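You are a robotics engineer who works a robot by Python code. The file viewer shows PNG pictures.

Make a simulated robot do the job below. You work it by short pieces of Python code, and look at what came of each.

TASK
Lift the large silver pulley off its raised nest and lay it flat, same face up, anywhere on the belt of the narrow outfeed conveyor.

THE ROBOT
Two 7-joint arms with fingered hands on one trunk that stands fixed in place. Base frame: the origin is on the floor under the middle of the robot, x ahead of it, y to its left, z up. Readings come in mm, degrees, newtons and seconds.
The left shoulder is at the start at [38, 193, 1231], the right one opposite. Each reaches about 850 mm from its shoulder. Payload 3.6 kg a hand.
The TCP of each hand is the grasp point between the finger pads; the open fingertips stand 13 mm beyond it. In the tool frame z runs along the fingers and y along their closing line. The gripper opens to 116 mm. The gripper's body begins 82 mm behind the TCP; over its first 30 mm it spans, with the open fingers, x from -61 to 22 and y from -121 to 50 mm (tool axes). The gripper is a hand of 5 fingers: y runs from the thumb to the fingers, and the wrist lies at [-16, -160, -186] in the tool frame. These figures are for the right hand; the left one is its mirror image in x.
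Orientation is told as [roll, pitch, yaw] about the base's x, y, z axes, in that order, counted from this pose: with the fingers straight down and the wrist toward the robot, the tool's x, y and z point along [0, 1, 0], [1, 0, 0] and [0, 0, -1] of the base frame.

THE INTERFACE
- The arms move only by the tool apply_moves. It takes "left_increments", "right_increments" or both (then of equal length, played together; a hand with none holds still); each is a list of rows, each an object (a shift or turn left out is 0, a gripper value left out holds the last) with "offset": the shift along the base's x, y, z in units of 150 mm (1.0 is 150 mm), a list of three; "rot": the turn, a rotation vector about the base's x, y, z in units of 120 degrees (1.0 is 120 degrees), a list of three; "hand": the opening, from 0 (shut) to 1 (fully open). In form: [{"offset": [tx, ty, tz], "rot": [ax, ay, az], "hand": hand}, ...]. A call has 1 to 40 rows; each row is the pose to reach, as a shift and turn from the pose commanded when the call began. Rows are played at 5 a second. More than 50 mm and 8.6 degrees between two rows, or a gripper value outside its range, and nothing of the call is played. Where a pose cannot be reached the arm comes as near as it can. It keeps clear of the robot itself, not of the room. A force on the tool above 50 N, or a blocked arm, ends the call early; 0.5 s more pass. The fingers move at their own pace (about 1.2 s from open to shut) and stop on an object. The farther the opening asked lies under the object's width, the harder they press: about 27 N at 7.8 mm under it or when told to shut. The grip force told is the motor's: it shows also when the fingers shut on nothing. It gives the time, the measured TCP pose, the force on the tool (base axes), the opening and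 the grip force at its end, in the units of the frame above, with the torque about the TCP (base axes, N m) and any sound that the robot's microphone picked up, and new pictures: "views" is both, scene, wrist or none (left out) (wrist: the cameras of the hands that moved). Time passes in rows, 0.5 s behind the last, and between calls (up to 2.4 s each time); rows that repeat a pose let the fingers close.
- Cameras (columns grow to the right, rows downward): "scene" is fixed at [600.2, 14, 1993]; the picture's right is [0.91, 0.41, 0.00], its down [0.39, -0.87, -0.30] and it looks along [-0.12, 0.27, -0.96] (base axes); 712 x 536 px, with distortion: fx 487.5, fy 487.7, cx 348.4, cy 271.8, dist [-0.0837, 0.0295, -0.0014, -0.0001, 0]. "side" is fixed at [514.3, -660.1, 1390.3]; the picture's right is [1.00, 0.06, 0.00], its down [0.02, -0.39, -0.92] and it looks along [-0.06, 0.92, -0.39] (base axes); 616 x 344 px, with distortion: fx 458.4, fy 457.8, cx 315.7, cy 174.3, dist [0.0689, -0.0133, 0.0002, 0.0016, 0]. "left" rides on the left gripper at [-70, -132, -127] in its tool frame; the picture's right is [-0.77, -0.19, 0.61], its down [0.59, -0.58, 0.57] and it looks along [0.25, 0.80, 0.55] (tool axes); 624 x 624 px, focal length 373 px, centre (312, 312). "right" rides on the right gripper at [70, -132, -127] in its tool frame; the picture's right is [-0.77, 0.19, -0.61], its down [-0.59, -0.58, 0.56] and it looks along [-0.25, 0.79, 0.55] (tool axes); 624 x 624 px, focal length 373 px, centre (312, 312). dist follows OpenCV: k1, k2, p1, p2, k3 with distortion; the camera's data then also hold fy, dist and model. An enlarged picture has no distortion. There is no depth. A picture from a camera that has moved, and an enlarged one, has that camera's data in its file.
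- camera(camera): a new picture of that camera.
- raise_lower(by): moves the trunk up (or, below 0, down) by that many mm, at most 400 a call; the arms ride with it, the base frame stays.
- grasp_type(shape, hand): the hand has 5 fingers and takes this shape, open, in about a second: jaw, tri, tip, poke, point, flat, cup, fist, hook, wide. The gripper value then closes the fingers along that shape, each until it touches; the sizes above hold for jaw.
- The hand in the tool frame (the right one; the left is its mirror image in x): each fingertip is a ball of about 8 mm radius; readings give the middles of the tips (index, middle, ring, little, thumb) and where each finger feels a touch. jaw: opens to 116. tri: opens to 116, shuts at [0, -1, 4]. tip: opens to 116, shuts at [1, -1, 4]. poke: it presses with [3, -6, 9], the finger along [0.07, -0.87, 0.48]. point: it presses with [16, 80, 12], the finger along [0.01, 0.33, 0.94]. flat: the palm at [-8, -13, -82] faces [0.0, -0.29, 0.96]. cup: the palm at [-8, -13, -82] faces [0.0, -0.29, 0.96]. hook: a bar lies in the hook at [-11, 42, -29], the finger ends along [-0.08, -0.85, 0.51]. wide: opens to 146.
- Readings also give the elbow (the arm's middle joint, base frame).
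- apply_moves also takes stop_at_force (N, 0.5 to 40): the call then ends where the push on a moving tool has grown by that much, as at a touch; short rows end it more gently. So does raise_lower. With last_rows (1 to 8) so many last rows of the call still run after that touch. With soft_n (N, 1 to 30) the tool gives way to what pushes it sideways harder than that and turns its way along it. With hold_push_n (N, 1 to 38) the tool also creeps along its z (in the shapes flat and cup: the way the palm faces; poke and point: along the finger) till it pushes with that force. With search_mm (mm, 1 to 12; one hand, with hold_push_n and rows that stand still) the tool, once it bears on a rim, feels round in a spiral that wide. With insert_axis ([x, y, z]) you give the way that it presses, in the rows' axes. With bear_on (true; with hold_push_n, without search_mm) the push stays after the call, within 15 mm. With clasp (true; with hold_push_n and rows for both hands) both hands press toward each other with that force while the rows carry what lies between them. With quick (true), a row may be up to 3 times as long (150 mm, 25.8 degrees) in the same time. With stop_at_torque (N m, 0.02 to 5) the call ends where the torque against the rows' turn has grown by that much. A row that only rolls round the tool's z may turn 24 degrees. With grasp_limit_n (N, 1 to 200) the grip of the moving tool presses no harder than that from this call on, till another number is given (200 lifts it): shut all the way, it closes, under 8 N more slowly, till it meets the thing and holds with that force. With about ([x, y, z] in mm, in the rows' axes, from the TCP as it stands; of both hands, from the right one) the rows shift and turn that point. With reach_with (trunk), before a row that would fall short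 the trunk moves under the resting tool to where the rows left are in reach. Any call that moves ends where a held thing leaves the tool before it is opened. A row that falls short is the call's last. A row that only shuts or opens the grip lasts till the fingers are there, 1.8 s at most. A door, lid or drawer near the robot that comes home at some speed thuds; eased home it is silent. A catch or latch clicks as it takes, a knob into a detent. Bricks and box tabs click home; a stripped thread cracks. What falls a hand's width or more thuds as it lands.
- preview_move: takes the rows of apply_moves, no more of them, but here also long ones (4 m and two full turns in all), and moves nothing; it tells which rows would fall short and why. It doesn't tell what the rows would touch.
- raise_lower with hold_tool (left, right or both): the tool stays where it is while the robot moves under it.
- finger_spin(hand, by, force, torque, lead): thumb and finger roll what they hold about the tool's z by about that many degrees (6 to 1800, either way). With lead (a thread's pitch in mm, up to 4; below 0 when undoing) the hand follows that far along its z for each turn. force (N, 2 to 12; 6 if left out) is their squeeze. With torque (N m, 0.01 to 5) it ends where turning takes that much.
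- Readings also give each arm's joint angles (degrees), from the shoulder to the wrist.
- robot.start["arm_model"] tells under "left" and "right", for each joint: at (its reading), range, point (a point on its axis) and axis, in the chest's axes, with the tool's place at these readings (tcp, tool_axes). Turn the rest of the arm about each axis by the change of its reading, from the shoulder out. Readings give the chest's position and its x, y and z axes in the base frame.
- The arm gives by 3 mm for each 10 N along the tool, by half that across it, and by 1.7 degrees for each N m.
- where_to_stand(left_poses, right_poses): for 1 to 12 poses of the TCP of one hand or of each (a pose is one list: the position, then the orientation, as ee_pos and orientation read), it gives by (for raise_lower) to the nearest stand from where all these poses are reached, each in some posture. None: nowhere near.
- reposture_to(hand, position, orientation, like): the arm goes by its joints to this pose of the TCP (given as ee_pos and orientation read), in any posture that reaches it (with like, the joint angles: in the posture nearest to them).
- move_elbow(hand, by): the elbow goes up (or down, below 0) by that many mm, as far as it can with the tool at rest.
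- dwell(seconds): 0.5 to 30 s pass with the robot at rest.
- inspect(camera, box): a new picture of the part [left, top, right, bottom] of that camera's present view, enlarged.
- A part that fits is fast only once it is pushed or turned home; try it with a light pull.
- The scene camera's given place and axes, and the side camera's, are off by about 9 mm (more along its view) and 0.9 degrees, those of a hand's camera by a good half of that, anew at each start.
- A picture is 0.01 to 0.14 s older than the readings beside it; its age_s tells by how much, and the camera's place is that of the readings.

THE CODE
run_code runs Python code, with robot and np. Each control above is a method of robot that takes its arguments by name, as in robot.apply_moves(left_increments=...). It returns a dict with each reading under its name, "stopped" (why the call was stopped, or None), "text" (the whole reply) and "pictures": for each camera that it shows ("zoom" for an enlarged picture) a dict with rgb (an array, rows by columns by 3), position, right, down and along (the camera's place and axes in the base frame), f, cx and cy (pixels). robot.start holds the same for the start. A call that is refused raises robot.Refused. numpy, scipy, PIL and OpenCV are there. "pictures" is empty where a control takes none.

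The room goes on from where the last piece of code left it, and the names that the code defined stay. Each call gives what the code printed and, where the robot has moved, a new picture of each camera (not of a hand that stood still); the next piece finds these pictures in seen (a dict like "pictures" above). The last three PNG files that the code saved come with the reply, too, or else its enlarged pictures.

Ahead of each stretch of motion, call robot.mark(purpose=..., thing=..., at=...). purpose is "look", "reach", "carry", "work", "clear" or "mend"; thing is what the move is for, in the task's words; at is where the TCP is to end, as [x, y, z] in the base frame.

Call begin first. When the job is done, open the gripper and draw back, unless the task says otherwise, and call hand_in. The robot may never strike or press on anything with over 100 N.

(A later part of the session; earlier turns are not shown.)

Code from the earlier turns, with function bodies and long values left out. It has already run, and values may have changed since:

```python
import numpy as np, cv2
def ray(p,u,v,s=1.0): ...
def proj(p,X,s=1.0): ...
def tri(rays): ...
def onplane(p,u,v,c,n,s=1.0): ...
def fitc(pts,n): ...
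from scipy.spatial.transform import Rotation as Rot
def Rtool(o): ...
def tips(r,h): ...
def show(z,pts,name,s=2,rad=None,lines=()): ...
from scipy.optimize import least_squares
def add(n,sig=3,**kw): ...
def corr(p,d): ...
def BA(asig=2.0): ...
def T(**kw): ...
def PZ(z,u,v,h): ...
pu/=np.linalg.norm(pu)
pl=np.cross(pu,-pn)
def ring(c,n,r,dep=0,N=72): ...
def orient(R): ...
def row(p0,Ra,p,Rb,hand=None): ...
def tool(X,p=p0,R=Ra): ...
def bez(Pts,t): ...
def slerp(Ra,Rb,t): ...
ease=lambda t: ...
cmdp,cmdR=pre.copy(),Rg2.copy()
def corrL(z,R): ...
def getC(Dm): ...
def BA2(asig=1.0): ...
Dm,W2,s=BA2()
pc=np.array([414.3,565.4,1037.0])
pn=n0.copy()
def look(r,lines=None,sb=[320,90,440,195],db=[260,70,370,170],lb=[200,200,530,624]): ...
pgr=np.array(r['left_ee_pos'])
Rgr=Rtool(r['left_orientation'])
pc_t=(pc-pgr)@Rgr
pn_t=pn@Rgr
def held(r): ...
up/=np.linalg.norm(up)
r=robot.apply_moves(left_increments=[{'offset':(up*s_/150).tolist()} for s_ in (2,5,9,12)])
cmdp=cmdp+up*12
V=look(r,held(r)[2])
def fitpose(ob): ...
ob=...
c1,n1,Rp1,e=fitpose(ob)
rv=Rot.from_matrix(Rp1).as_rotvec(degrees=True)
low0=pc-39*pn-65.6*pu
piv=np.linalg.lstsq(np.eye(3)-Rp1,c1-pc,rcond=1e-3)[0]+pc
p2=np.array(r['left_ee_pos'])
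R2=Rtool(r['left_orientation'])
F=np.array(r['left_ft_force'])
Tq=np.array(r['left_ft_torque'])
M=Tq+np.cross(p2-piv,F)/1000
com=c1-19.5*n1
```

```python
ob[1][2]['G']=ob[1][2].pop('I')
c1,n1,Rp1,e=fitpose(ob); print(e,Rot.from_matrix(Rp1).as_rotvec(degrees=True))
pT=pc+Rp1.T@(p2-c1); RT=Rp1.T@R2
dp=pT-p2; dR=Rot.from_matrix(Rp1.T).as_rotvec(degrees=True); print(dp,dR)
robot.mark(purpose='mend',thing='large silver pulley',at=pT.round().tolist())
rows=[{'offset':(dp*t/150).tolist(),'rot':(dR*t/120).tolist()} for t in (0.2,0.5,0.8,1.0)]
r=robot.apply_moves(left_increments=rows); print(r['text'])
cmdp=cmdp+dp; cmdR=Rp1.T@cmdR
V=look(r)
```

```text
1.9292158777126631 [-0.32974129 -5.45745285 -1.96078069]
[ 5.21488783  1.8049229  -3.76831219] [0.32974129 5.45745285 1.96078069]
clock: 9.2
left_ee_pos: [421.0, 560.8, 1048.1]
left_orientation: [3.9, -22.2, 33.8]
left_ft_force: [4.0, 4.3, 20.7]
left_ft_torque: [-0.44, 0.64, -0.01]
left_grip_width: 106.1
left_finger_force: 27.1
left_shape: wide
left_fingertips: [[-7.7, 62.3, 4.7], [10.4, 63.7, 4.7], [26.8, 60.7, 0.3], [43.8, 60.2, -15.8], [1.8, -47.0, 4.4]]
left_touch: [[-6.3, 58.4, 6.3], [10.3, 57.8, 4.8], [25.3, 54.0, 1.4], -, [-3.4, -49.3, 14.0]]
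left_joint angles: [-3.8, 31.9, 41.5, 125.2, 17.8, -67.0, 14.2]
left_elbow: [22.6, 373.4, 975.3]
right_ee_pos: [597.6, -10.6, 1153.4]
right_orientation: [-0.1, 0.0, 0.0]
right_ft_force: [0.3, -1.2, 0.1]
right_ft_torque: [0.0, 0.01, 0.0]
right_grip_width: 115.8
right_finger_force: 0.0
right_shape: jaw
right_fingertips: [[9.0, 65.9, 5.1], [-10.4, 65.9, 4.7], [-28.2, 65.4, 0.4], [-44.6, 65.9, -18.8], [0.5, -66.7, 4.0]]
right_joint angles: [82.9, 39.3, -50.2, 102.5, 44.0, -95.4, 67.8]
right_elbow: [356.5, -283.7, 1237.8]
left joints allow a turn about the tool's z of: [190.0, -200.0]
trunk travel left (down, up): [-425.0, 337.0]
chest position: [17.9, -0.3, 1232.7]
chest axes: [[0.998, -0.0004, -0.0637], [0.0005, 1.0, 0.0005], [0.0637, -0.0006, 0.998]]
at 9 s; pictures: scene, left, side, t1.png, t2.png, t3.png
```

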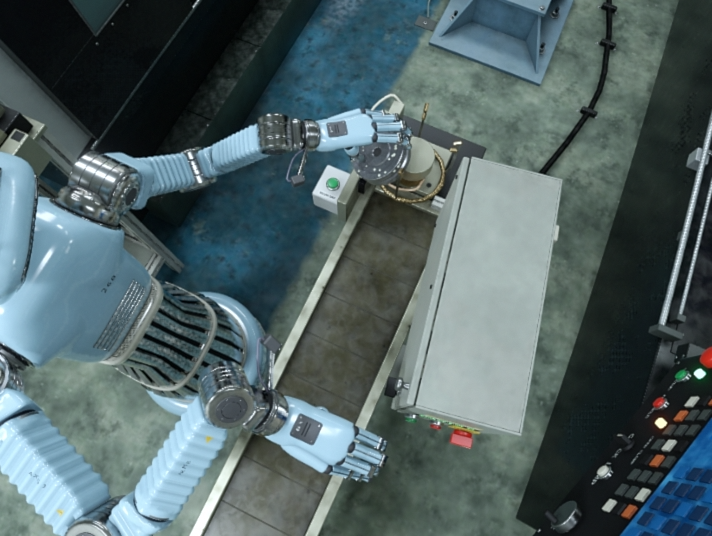

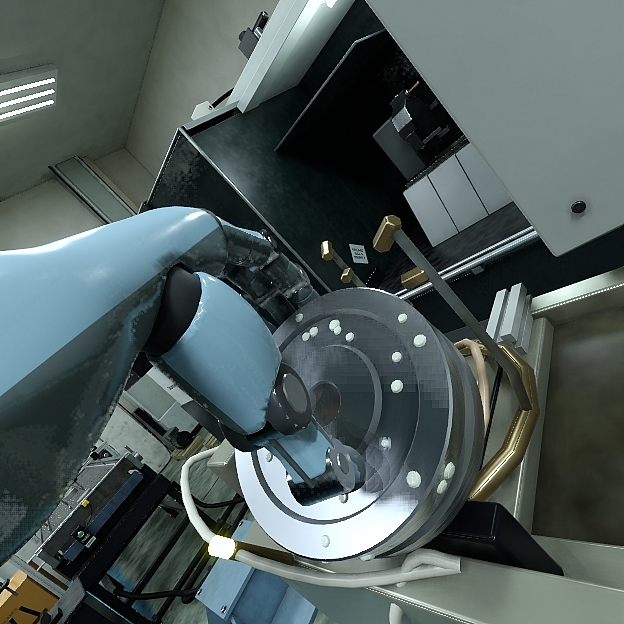

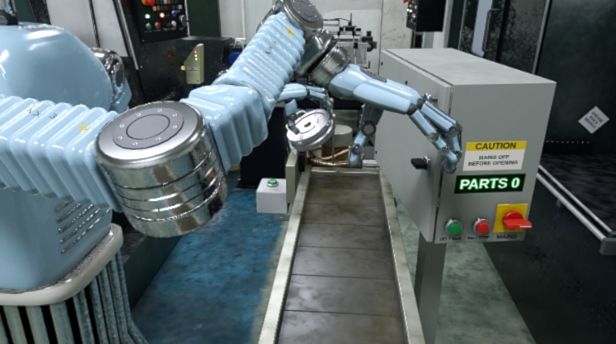

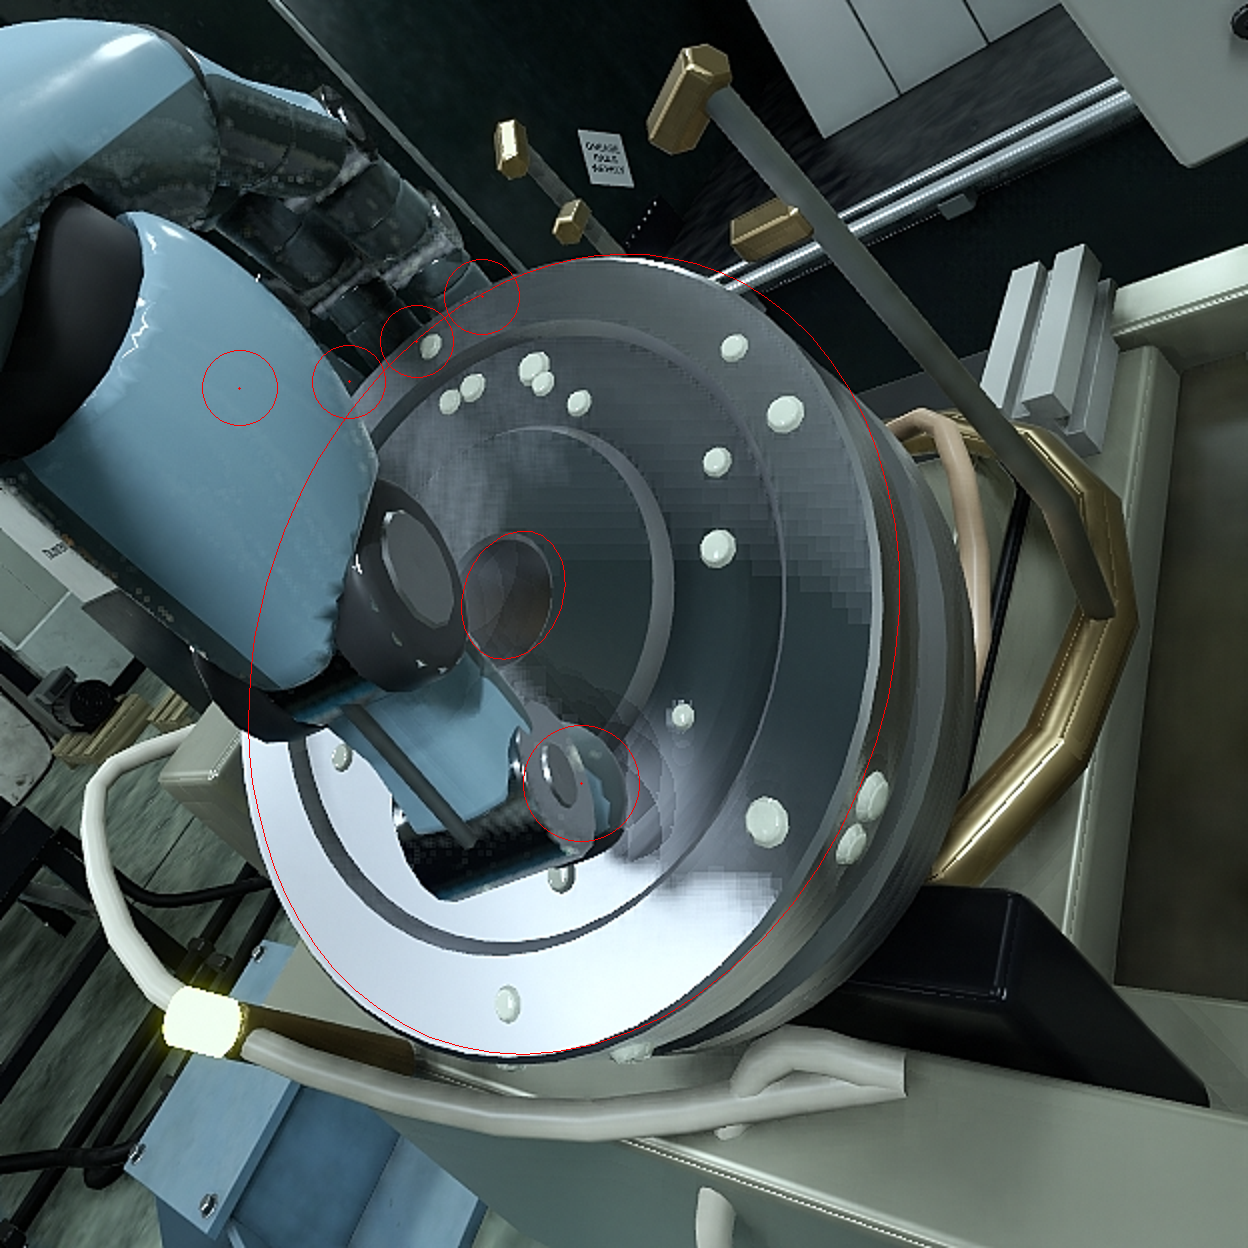

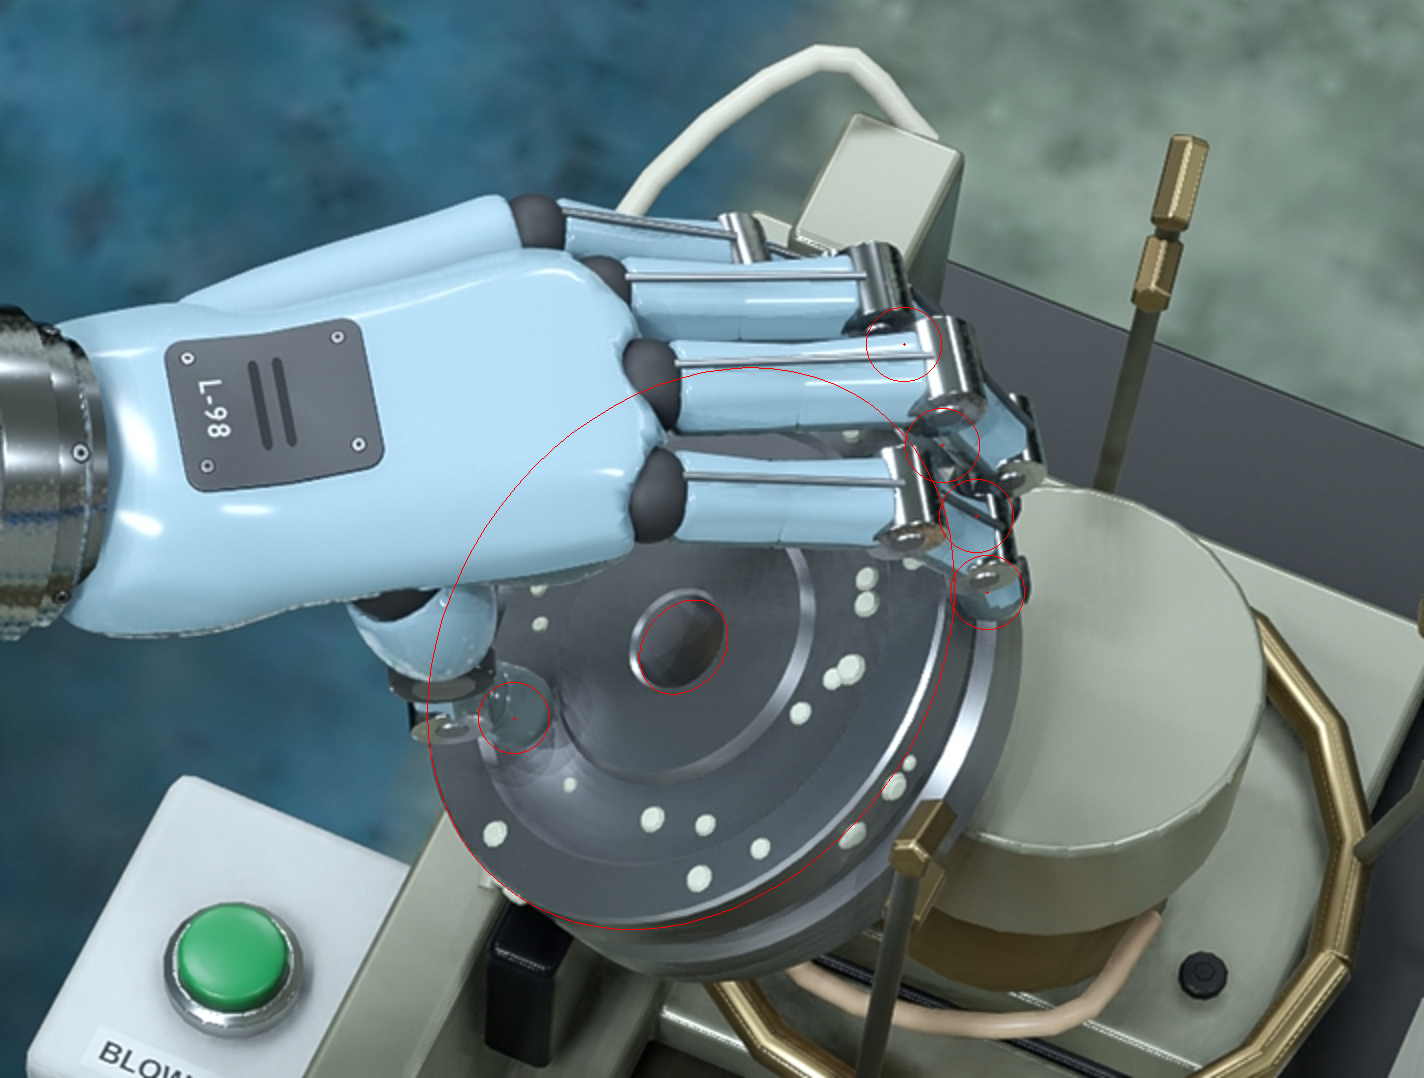

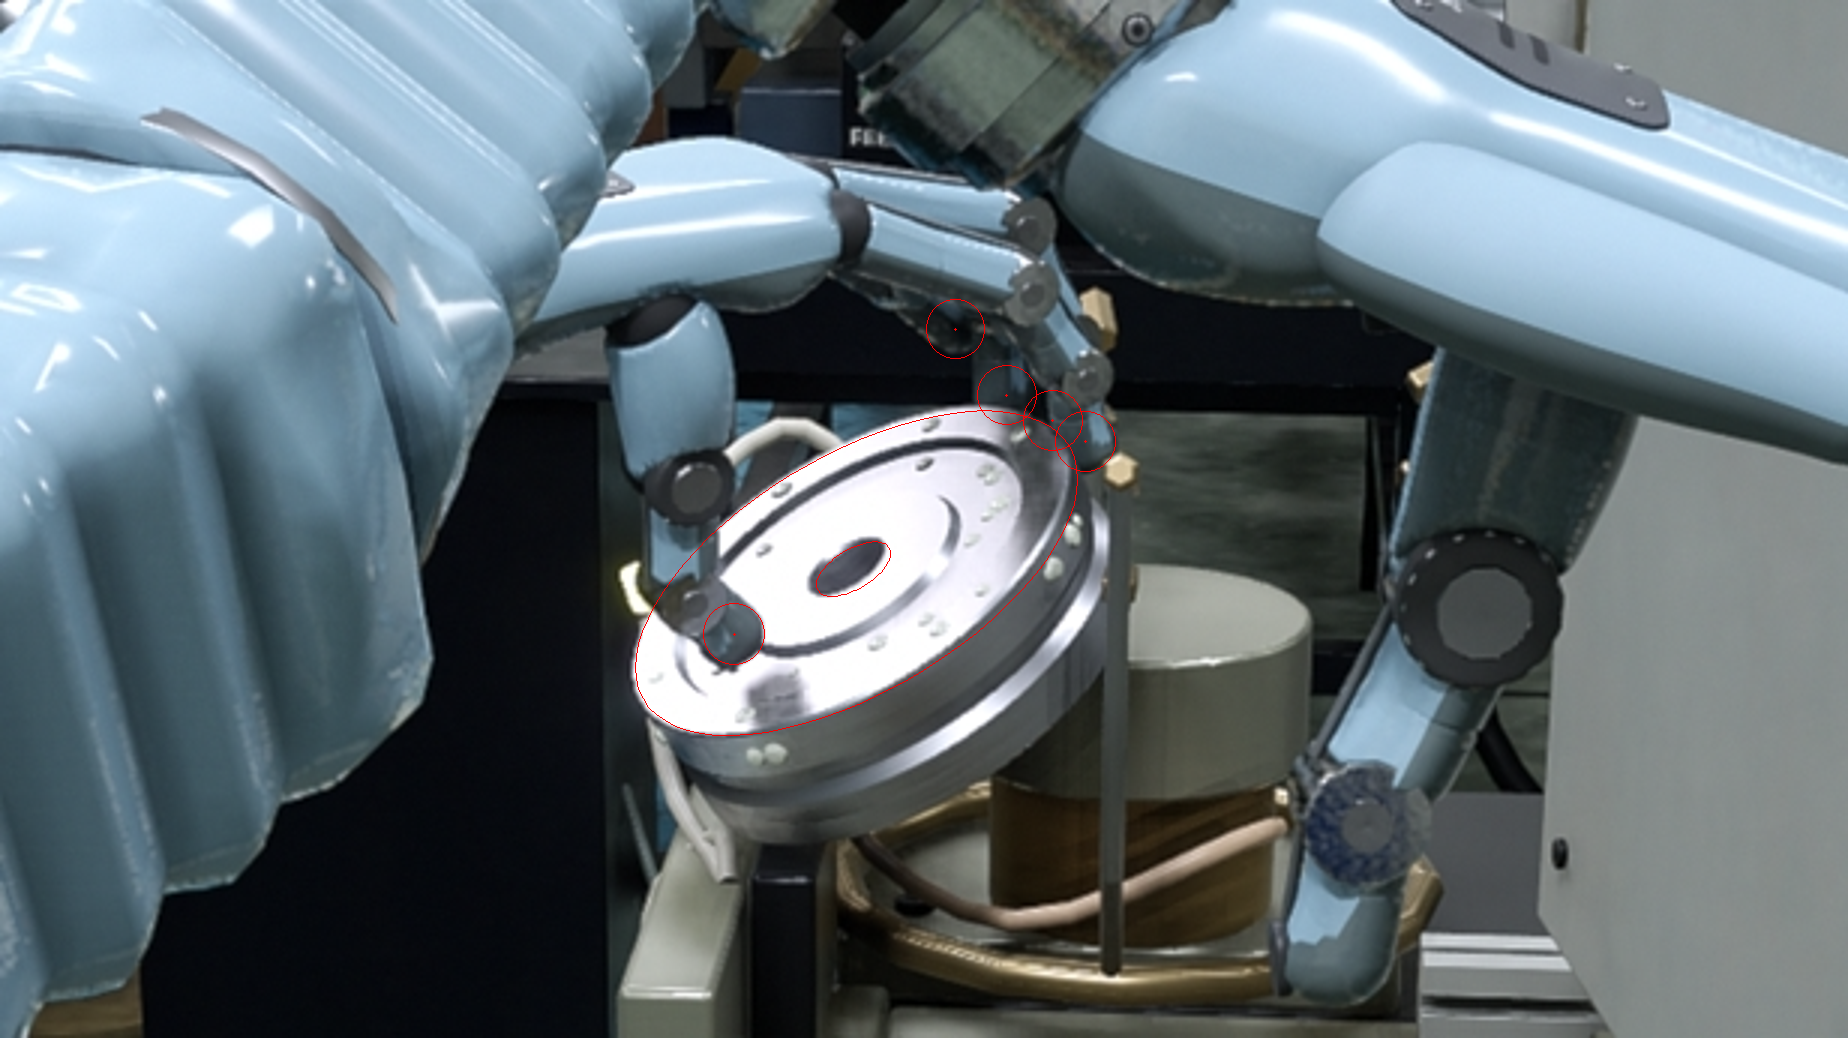

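```python
p3=np.array(r['left_ee_pos']);R3=Rtool(r['left_orientation']); print(cmdp,p3,orient(cmdR))
pu=np.array([0,0,1.])-pn*pn[2]; pu/=np.linalg.norm(pu); pl=np.cross(pu,-pn); Rg=np.c_[pl,pu,-pn]
Rb=Rg@Rot.from_euler('x',10,degrees=True).as_matrix()
hov=pc+pu*37+pn*28
a=cmdp+np.array([0,0,12.]); b=cmdp+np.array([0,0,14.])+pn*7
rows=[row(cmdp,cmdR,cmdp+[0,0,8.],cmdR,0.82),row(cmdp,cmdR,a+pn*3,cmdR,0.86),row(cmdp,cmdR,b+pn*4,cmdR,0.86)]
for t in (0.35,0.75,1.0): rows.append(row(cmdp,cmdR,bez([b+pn*4,b+pn*14,hov],t),slerp(cmdR,Rb,t),0.84))
print(hov,orient(Rb))
robot.mark(purpose='mend',thing='large silver pulley',at=hov.round().tolist())
r=robot.apply_moves(left_increments=rows); print(r['text'])
cmdp,cmdR=hov.copy(),Rb.copy()
V=look(r)
```

```text
[ 419.76026588  563.52964654 1034.6551152 ] [ 421.   560.8 1048.1] [  3.64787806 -22.4080023   34.12927658]
[ 429.09370288  575.16926508 1079.88015642] [-6.36110936e-15 -2.04210768e+01  3.34394341e+01]
clock: 10.9
left_ee_pos: [430.7, 574.4, 1081.0]
left_orientation: [0.4, -20.4, 33.3]
left_ft_force: [-0.8, 0.4, 0.3]
left_ft_torque: [0.01, 0.01, -0.01]
left_grip_width: 122.9
left_finger_force: 0.1
left_shape: wide
left_fingertips: [[-8.5, 69.3, 2.6], [9.1, 69.1, 3.7], [27.5, 69.9, -2.3], [43.8, 67.9, -21.1], [-0.1, -70.6, 3.1]]
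left_joint angles: [-0.2, 38.5, 45.0, 121.7, 26.2, -72.1, 14.4]
left_elbow: [45.0, 403.6, 996.3]
right_ee_pos: [598.9, -9.3, 1152.2]
right_orientation: [-0.1, 0.0, 0.0]
right_ft_force: [-0.6, -0.6, -0.2]
right_ft_torque: [0.01, 0.01, 0.03]
right_grip_width: 115.8
right_finger_force: 0.1
right_shape: jaw
right_fingertips: [[9.0, 65.9, 5.1], [-10.4, 65.9, 4.7], [-28.2, 65.4, 0.4], [-44.6, 65.9, -18.8], [0.5, -66.7, 4.0]]
right_joint angles: [83.0, 39.3, -50.2, 102.4, 44.1, -95.5, 67.8]
right_elbow: [356.5, -283.7, 1237.8]
left joints allow a turn about the tool's z of: [120.0, -160.0]
trunk travel left (down, up): [-425.0, 337.0]
chest position: [18.4, 0.6, 1232.6]
chest axes: [[0.9979, 0.0, -0.0641], [-0.0001, 1.0, -0.0002], [0.0641, 0.0002, 0.9979]]
at 11 s; pictures: scene, left, side, t1.png, t2.png, t3.png
```

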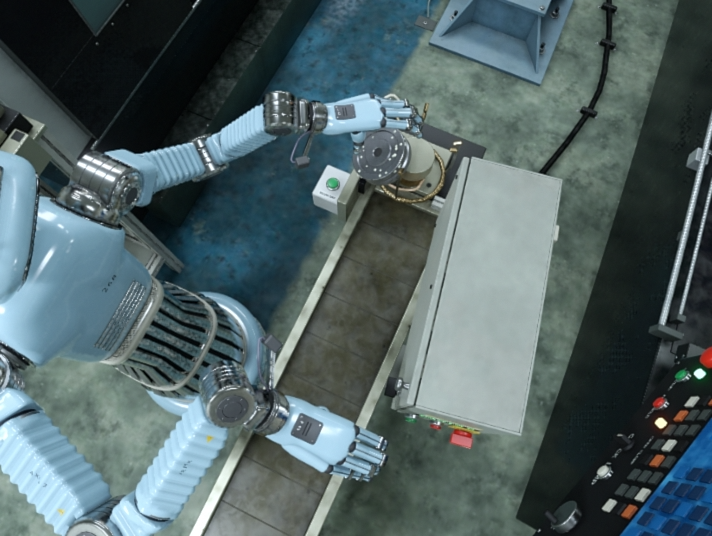

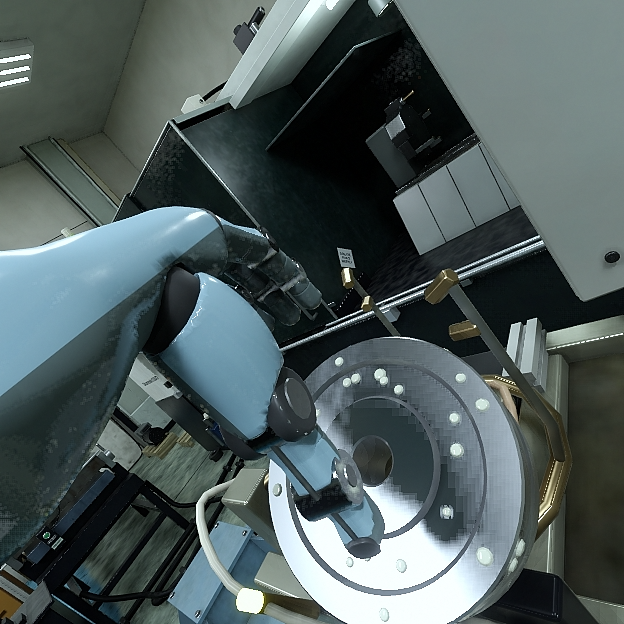

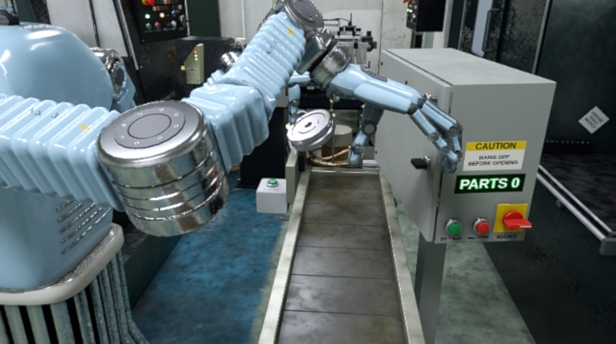

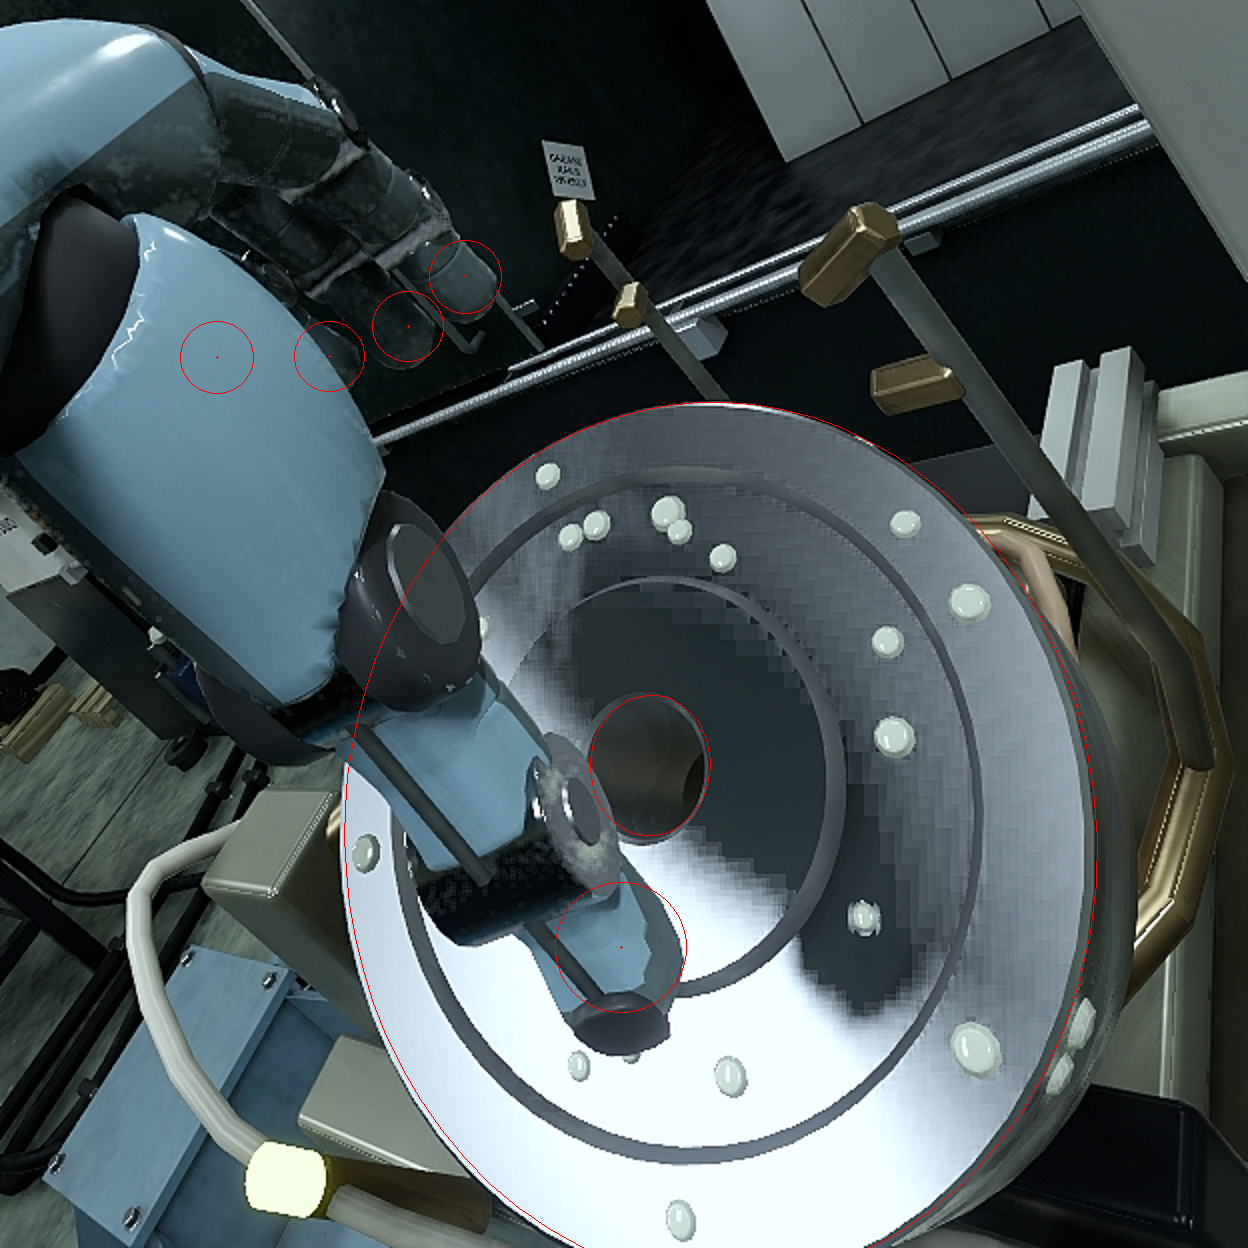

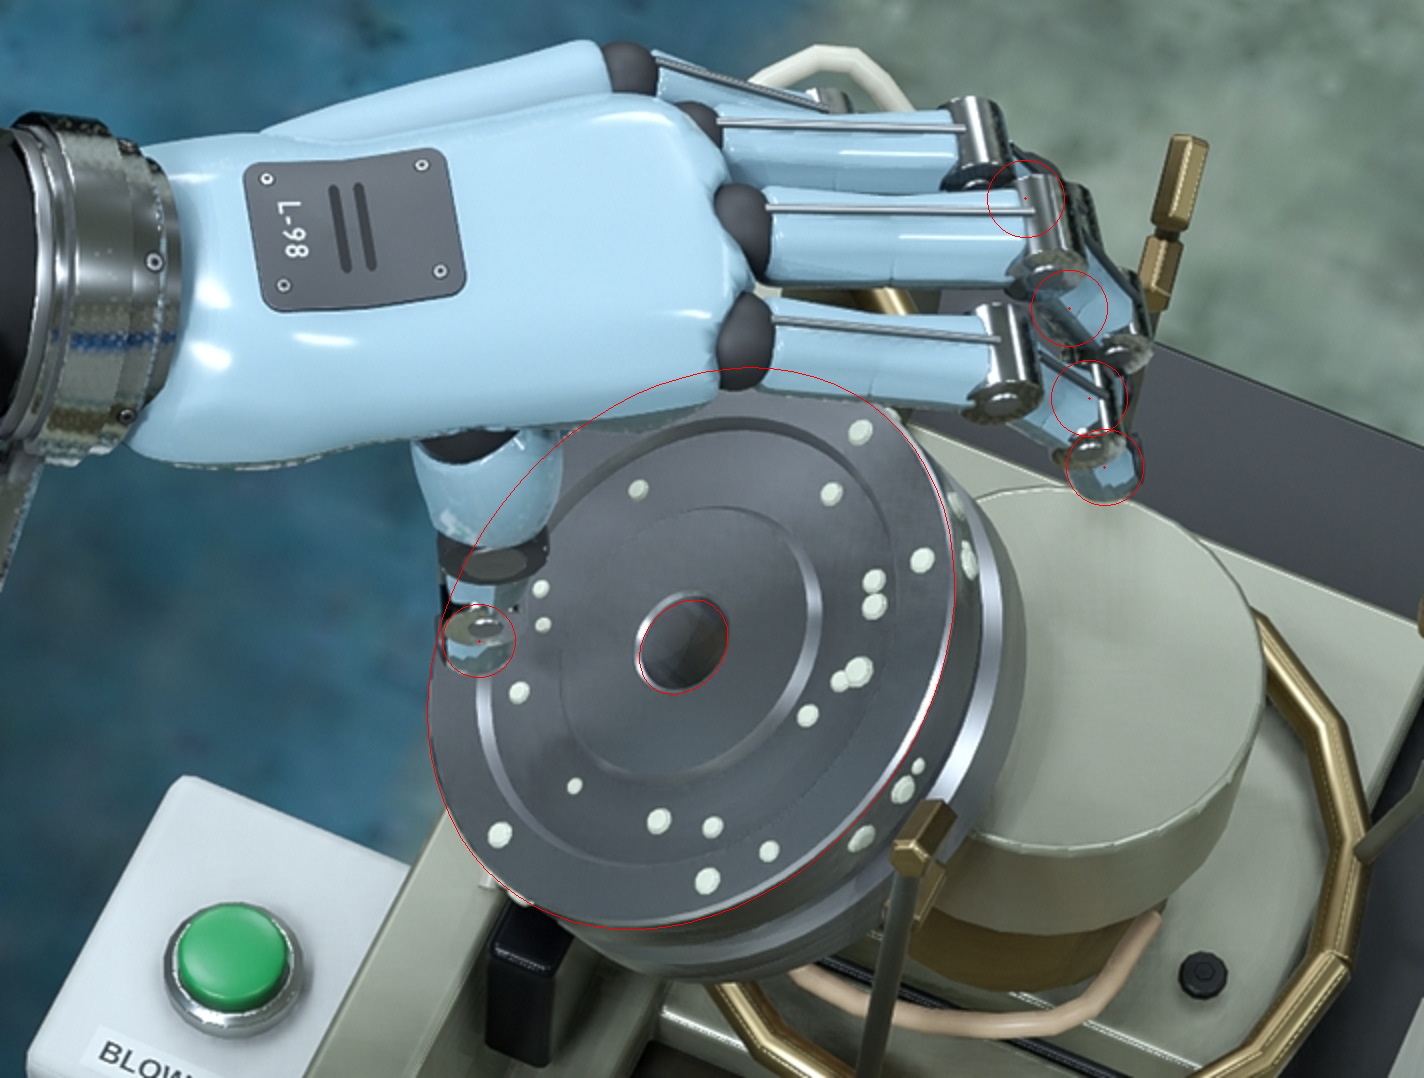

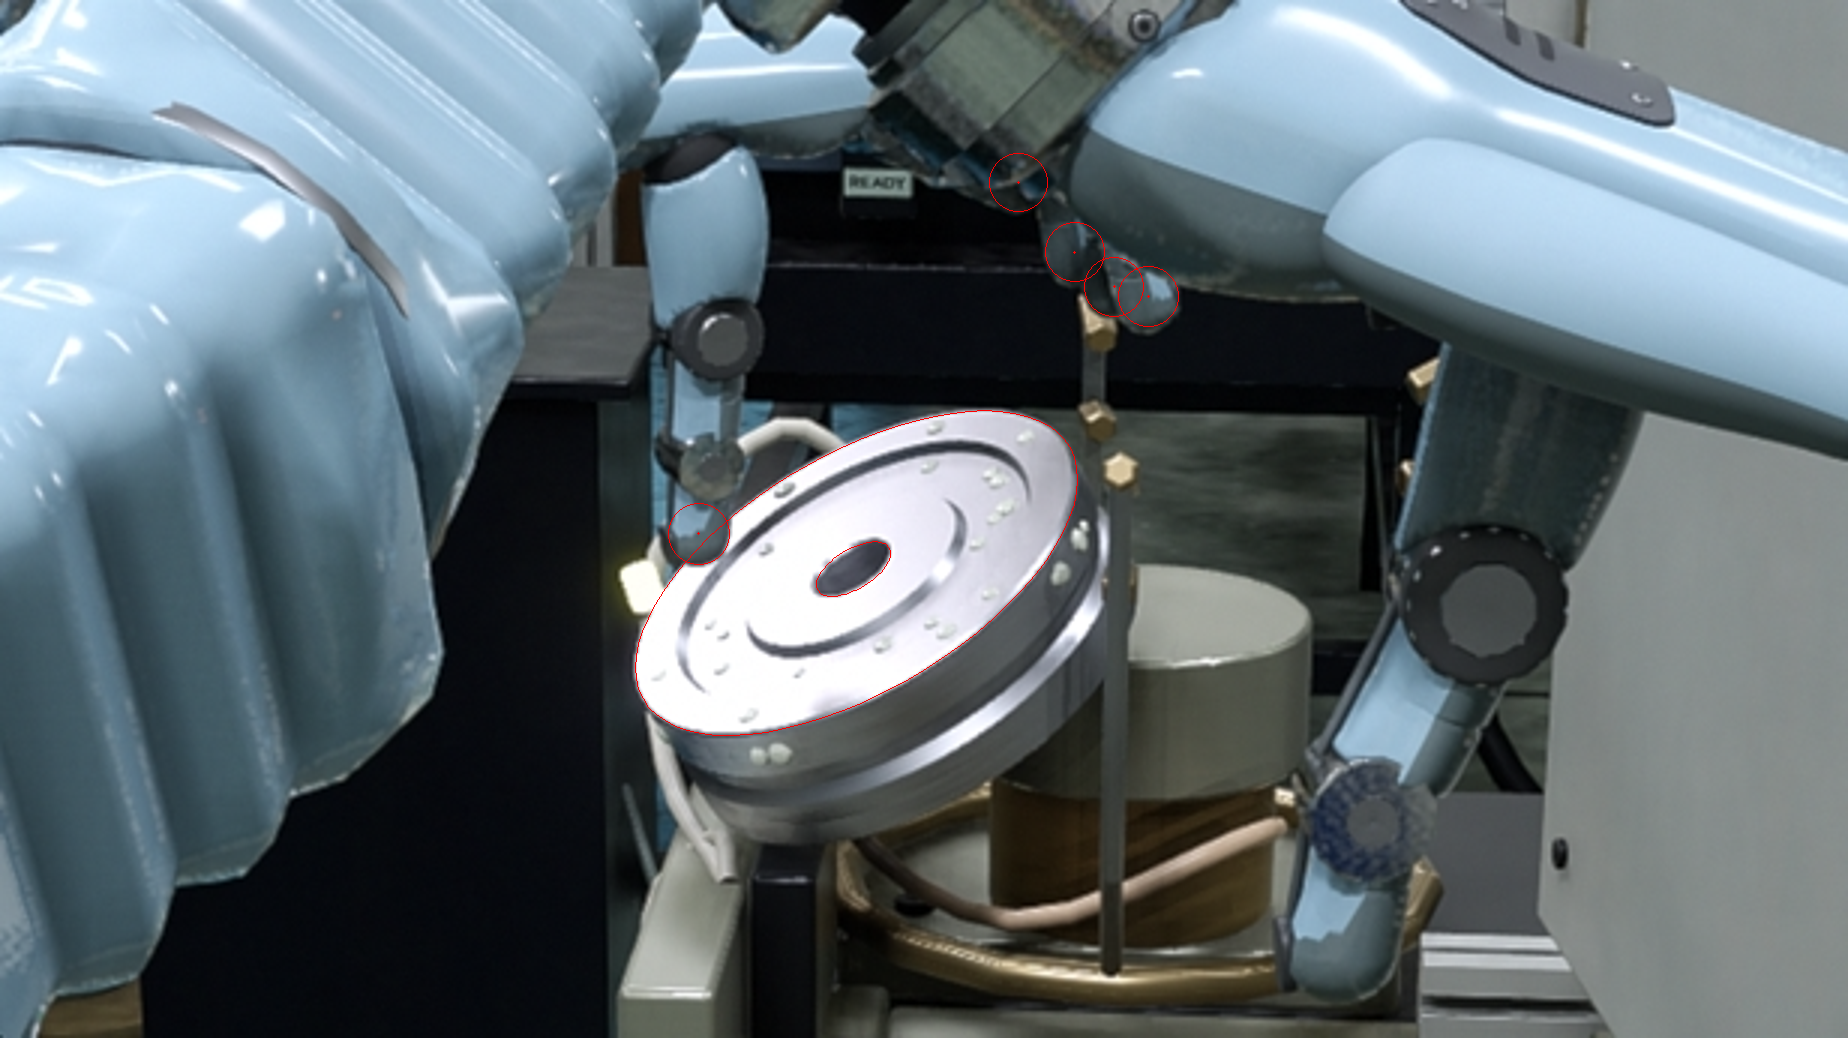

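```python
pb=pc+pu*37-pn*11
robot.mark(purpose='reach',thing='large silver pulley',at=pb.round().tolist())
r=robot.grasp_type(shape='jaw',hand='left')
p4=np.array(r['left_ee_pos']); tgt=pc+pu*37.5+pn*22; d=tgt-p4
r=robot.apply_moves(left_increments=[{'offset':(d*t/150).tolist(),'hand':h} for t,h in ((0.3,0.75),(0.7,0.545),(1,0.545))]); print(r['text'])
cmdp=cmdp+d
def inP(X): return ((np.atleast_2d(X)-pc)@np.c_[pl,pu,pn]).round(1)
print(inP(tips(r,'left')))
V=look(r)
```

```text
clock: 12.9
left_ee_pos: [430.3, 577.6, 1073.8]
left_orientation: [0.3, -20.5, 33.5]
left_ft_force: [-0.1, -0.2, 0.6]
left_ft_torque: [-0.02, 0.01, 0.04]
left_grip_width: 71.5
left_finger_force: 0.0
left_shape: jaw
left_fingertips: [[-9.6, 40.1, 5.2], [10.3, 41.3, 5.7], [28.4, 40.6, -0.8], [43.7, 44.3, -16.4], [0.1, -46.3, 5.2]]
left_joint angles: [-0.7, 37.9, 44.9, 121.1, 26.0, -70.8, 13.9]
left_elbow: [39.2, 402.0, 995.6]
right_ee_pos: [598.9, -8.9, 1152.1]
right_orientation: [-0.1, 0.1, 0.0]
right_ft_force: [0.9, -0.1, -0.3]
right_ft_torque: [-0.03, 0.04, 0.03]
right_grip_width: 115.8
right_finger_force: 0.0
right_shape: jaw
right_fingertips: [[9.0, 65.9, 5.1], [-10.4, 65.9, 4.7], [-28.2, 65.4, 0.4], [-44.6, 65.9, -18.8], [0.5, -66.7, 4.0]]
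right_joint angles: [83.0, 39.3, -50.2, 102.4, 44.1, -95.5, 67.8]
right_elbow: [356.5, -283.7, 1237.8]
left joints allow a turn about the tool's z of: [120.0, -160.0]
trunk travel left (down, up): [-425.0, 337.0]
chest position: [18.4, 0.7, 1232.6]
chest axes: [[0.9979, 0.0, -0.0642], [0.0, 1.0, -0.0003], [0.0642, 0.0003, 0.9979]]
[[ -8.2  74.5   9.5]
 [ 11.7  75.6   8.9]
 [ 29.8  76.1  15.5]
 [ 45.   82.4  30.3]
 [  1.4 -10.6  24.4]]
at 13 s; pictures: scene, left, side, t1.png, t2.png, t3.png
```

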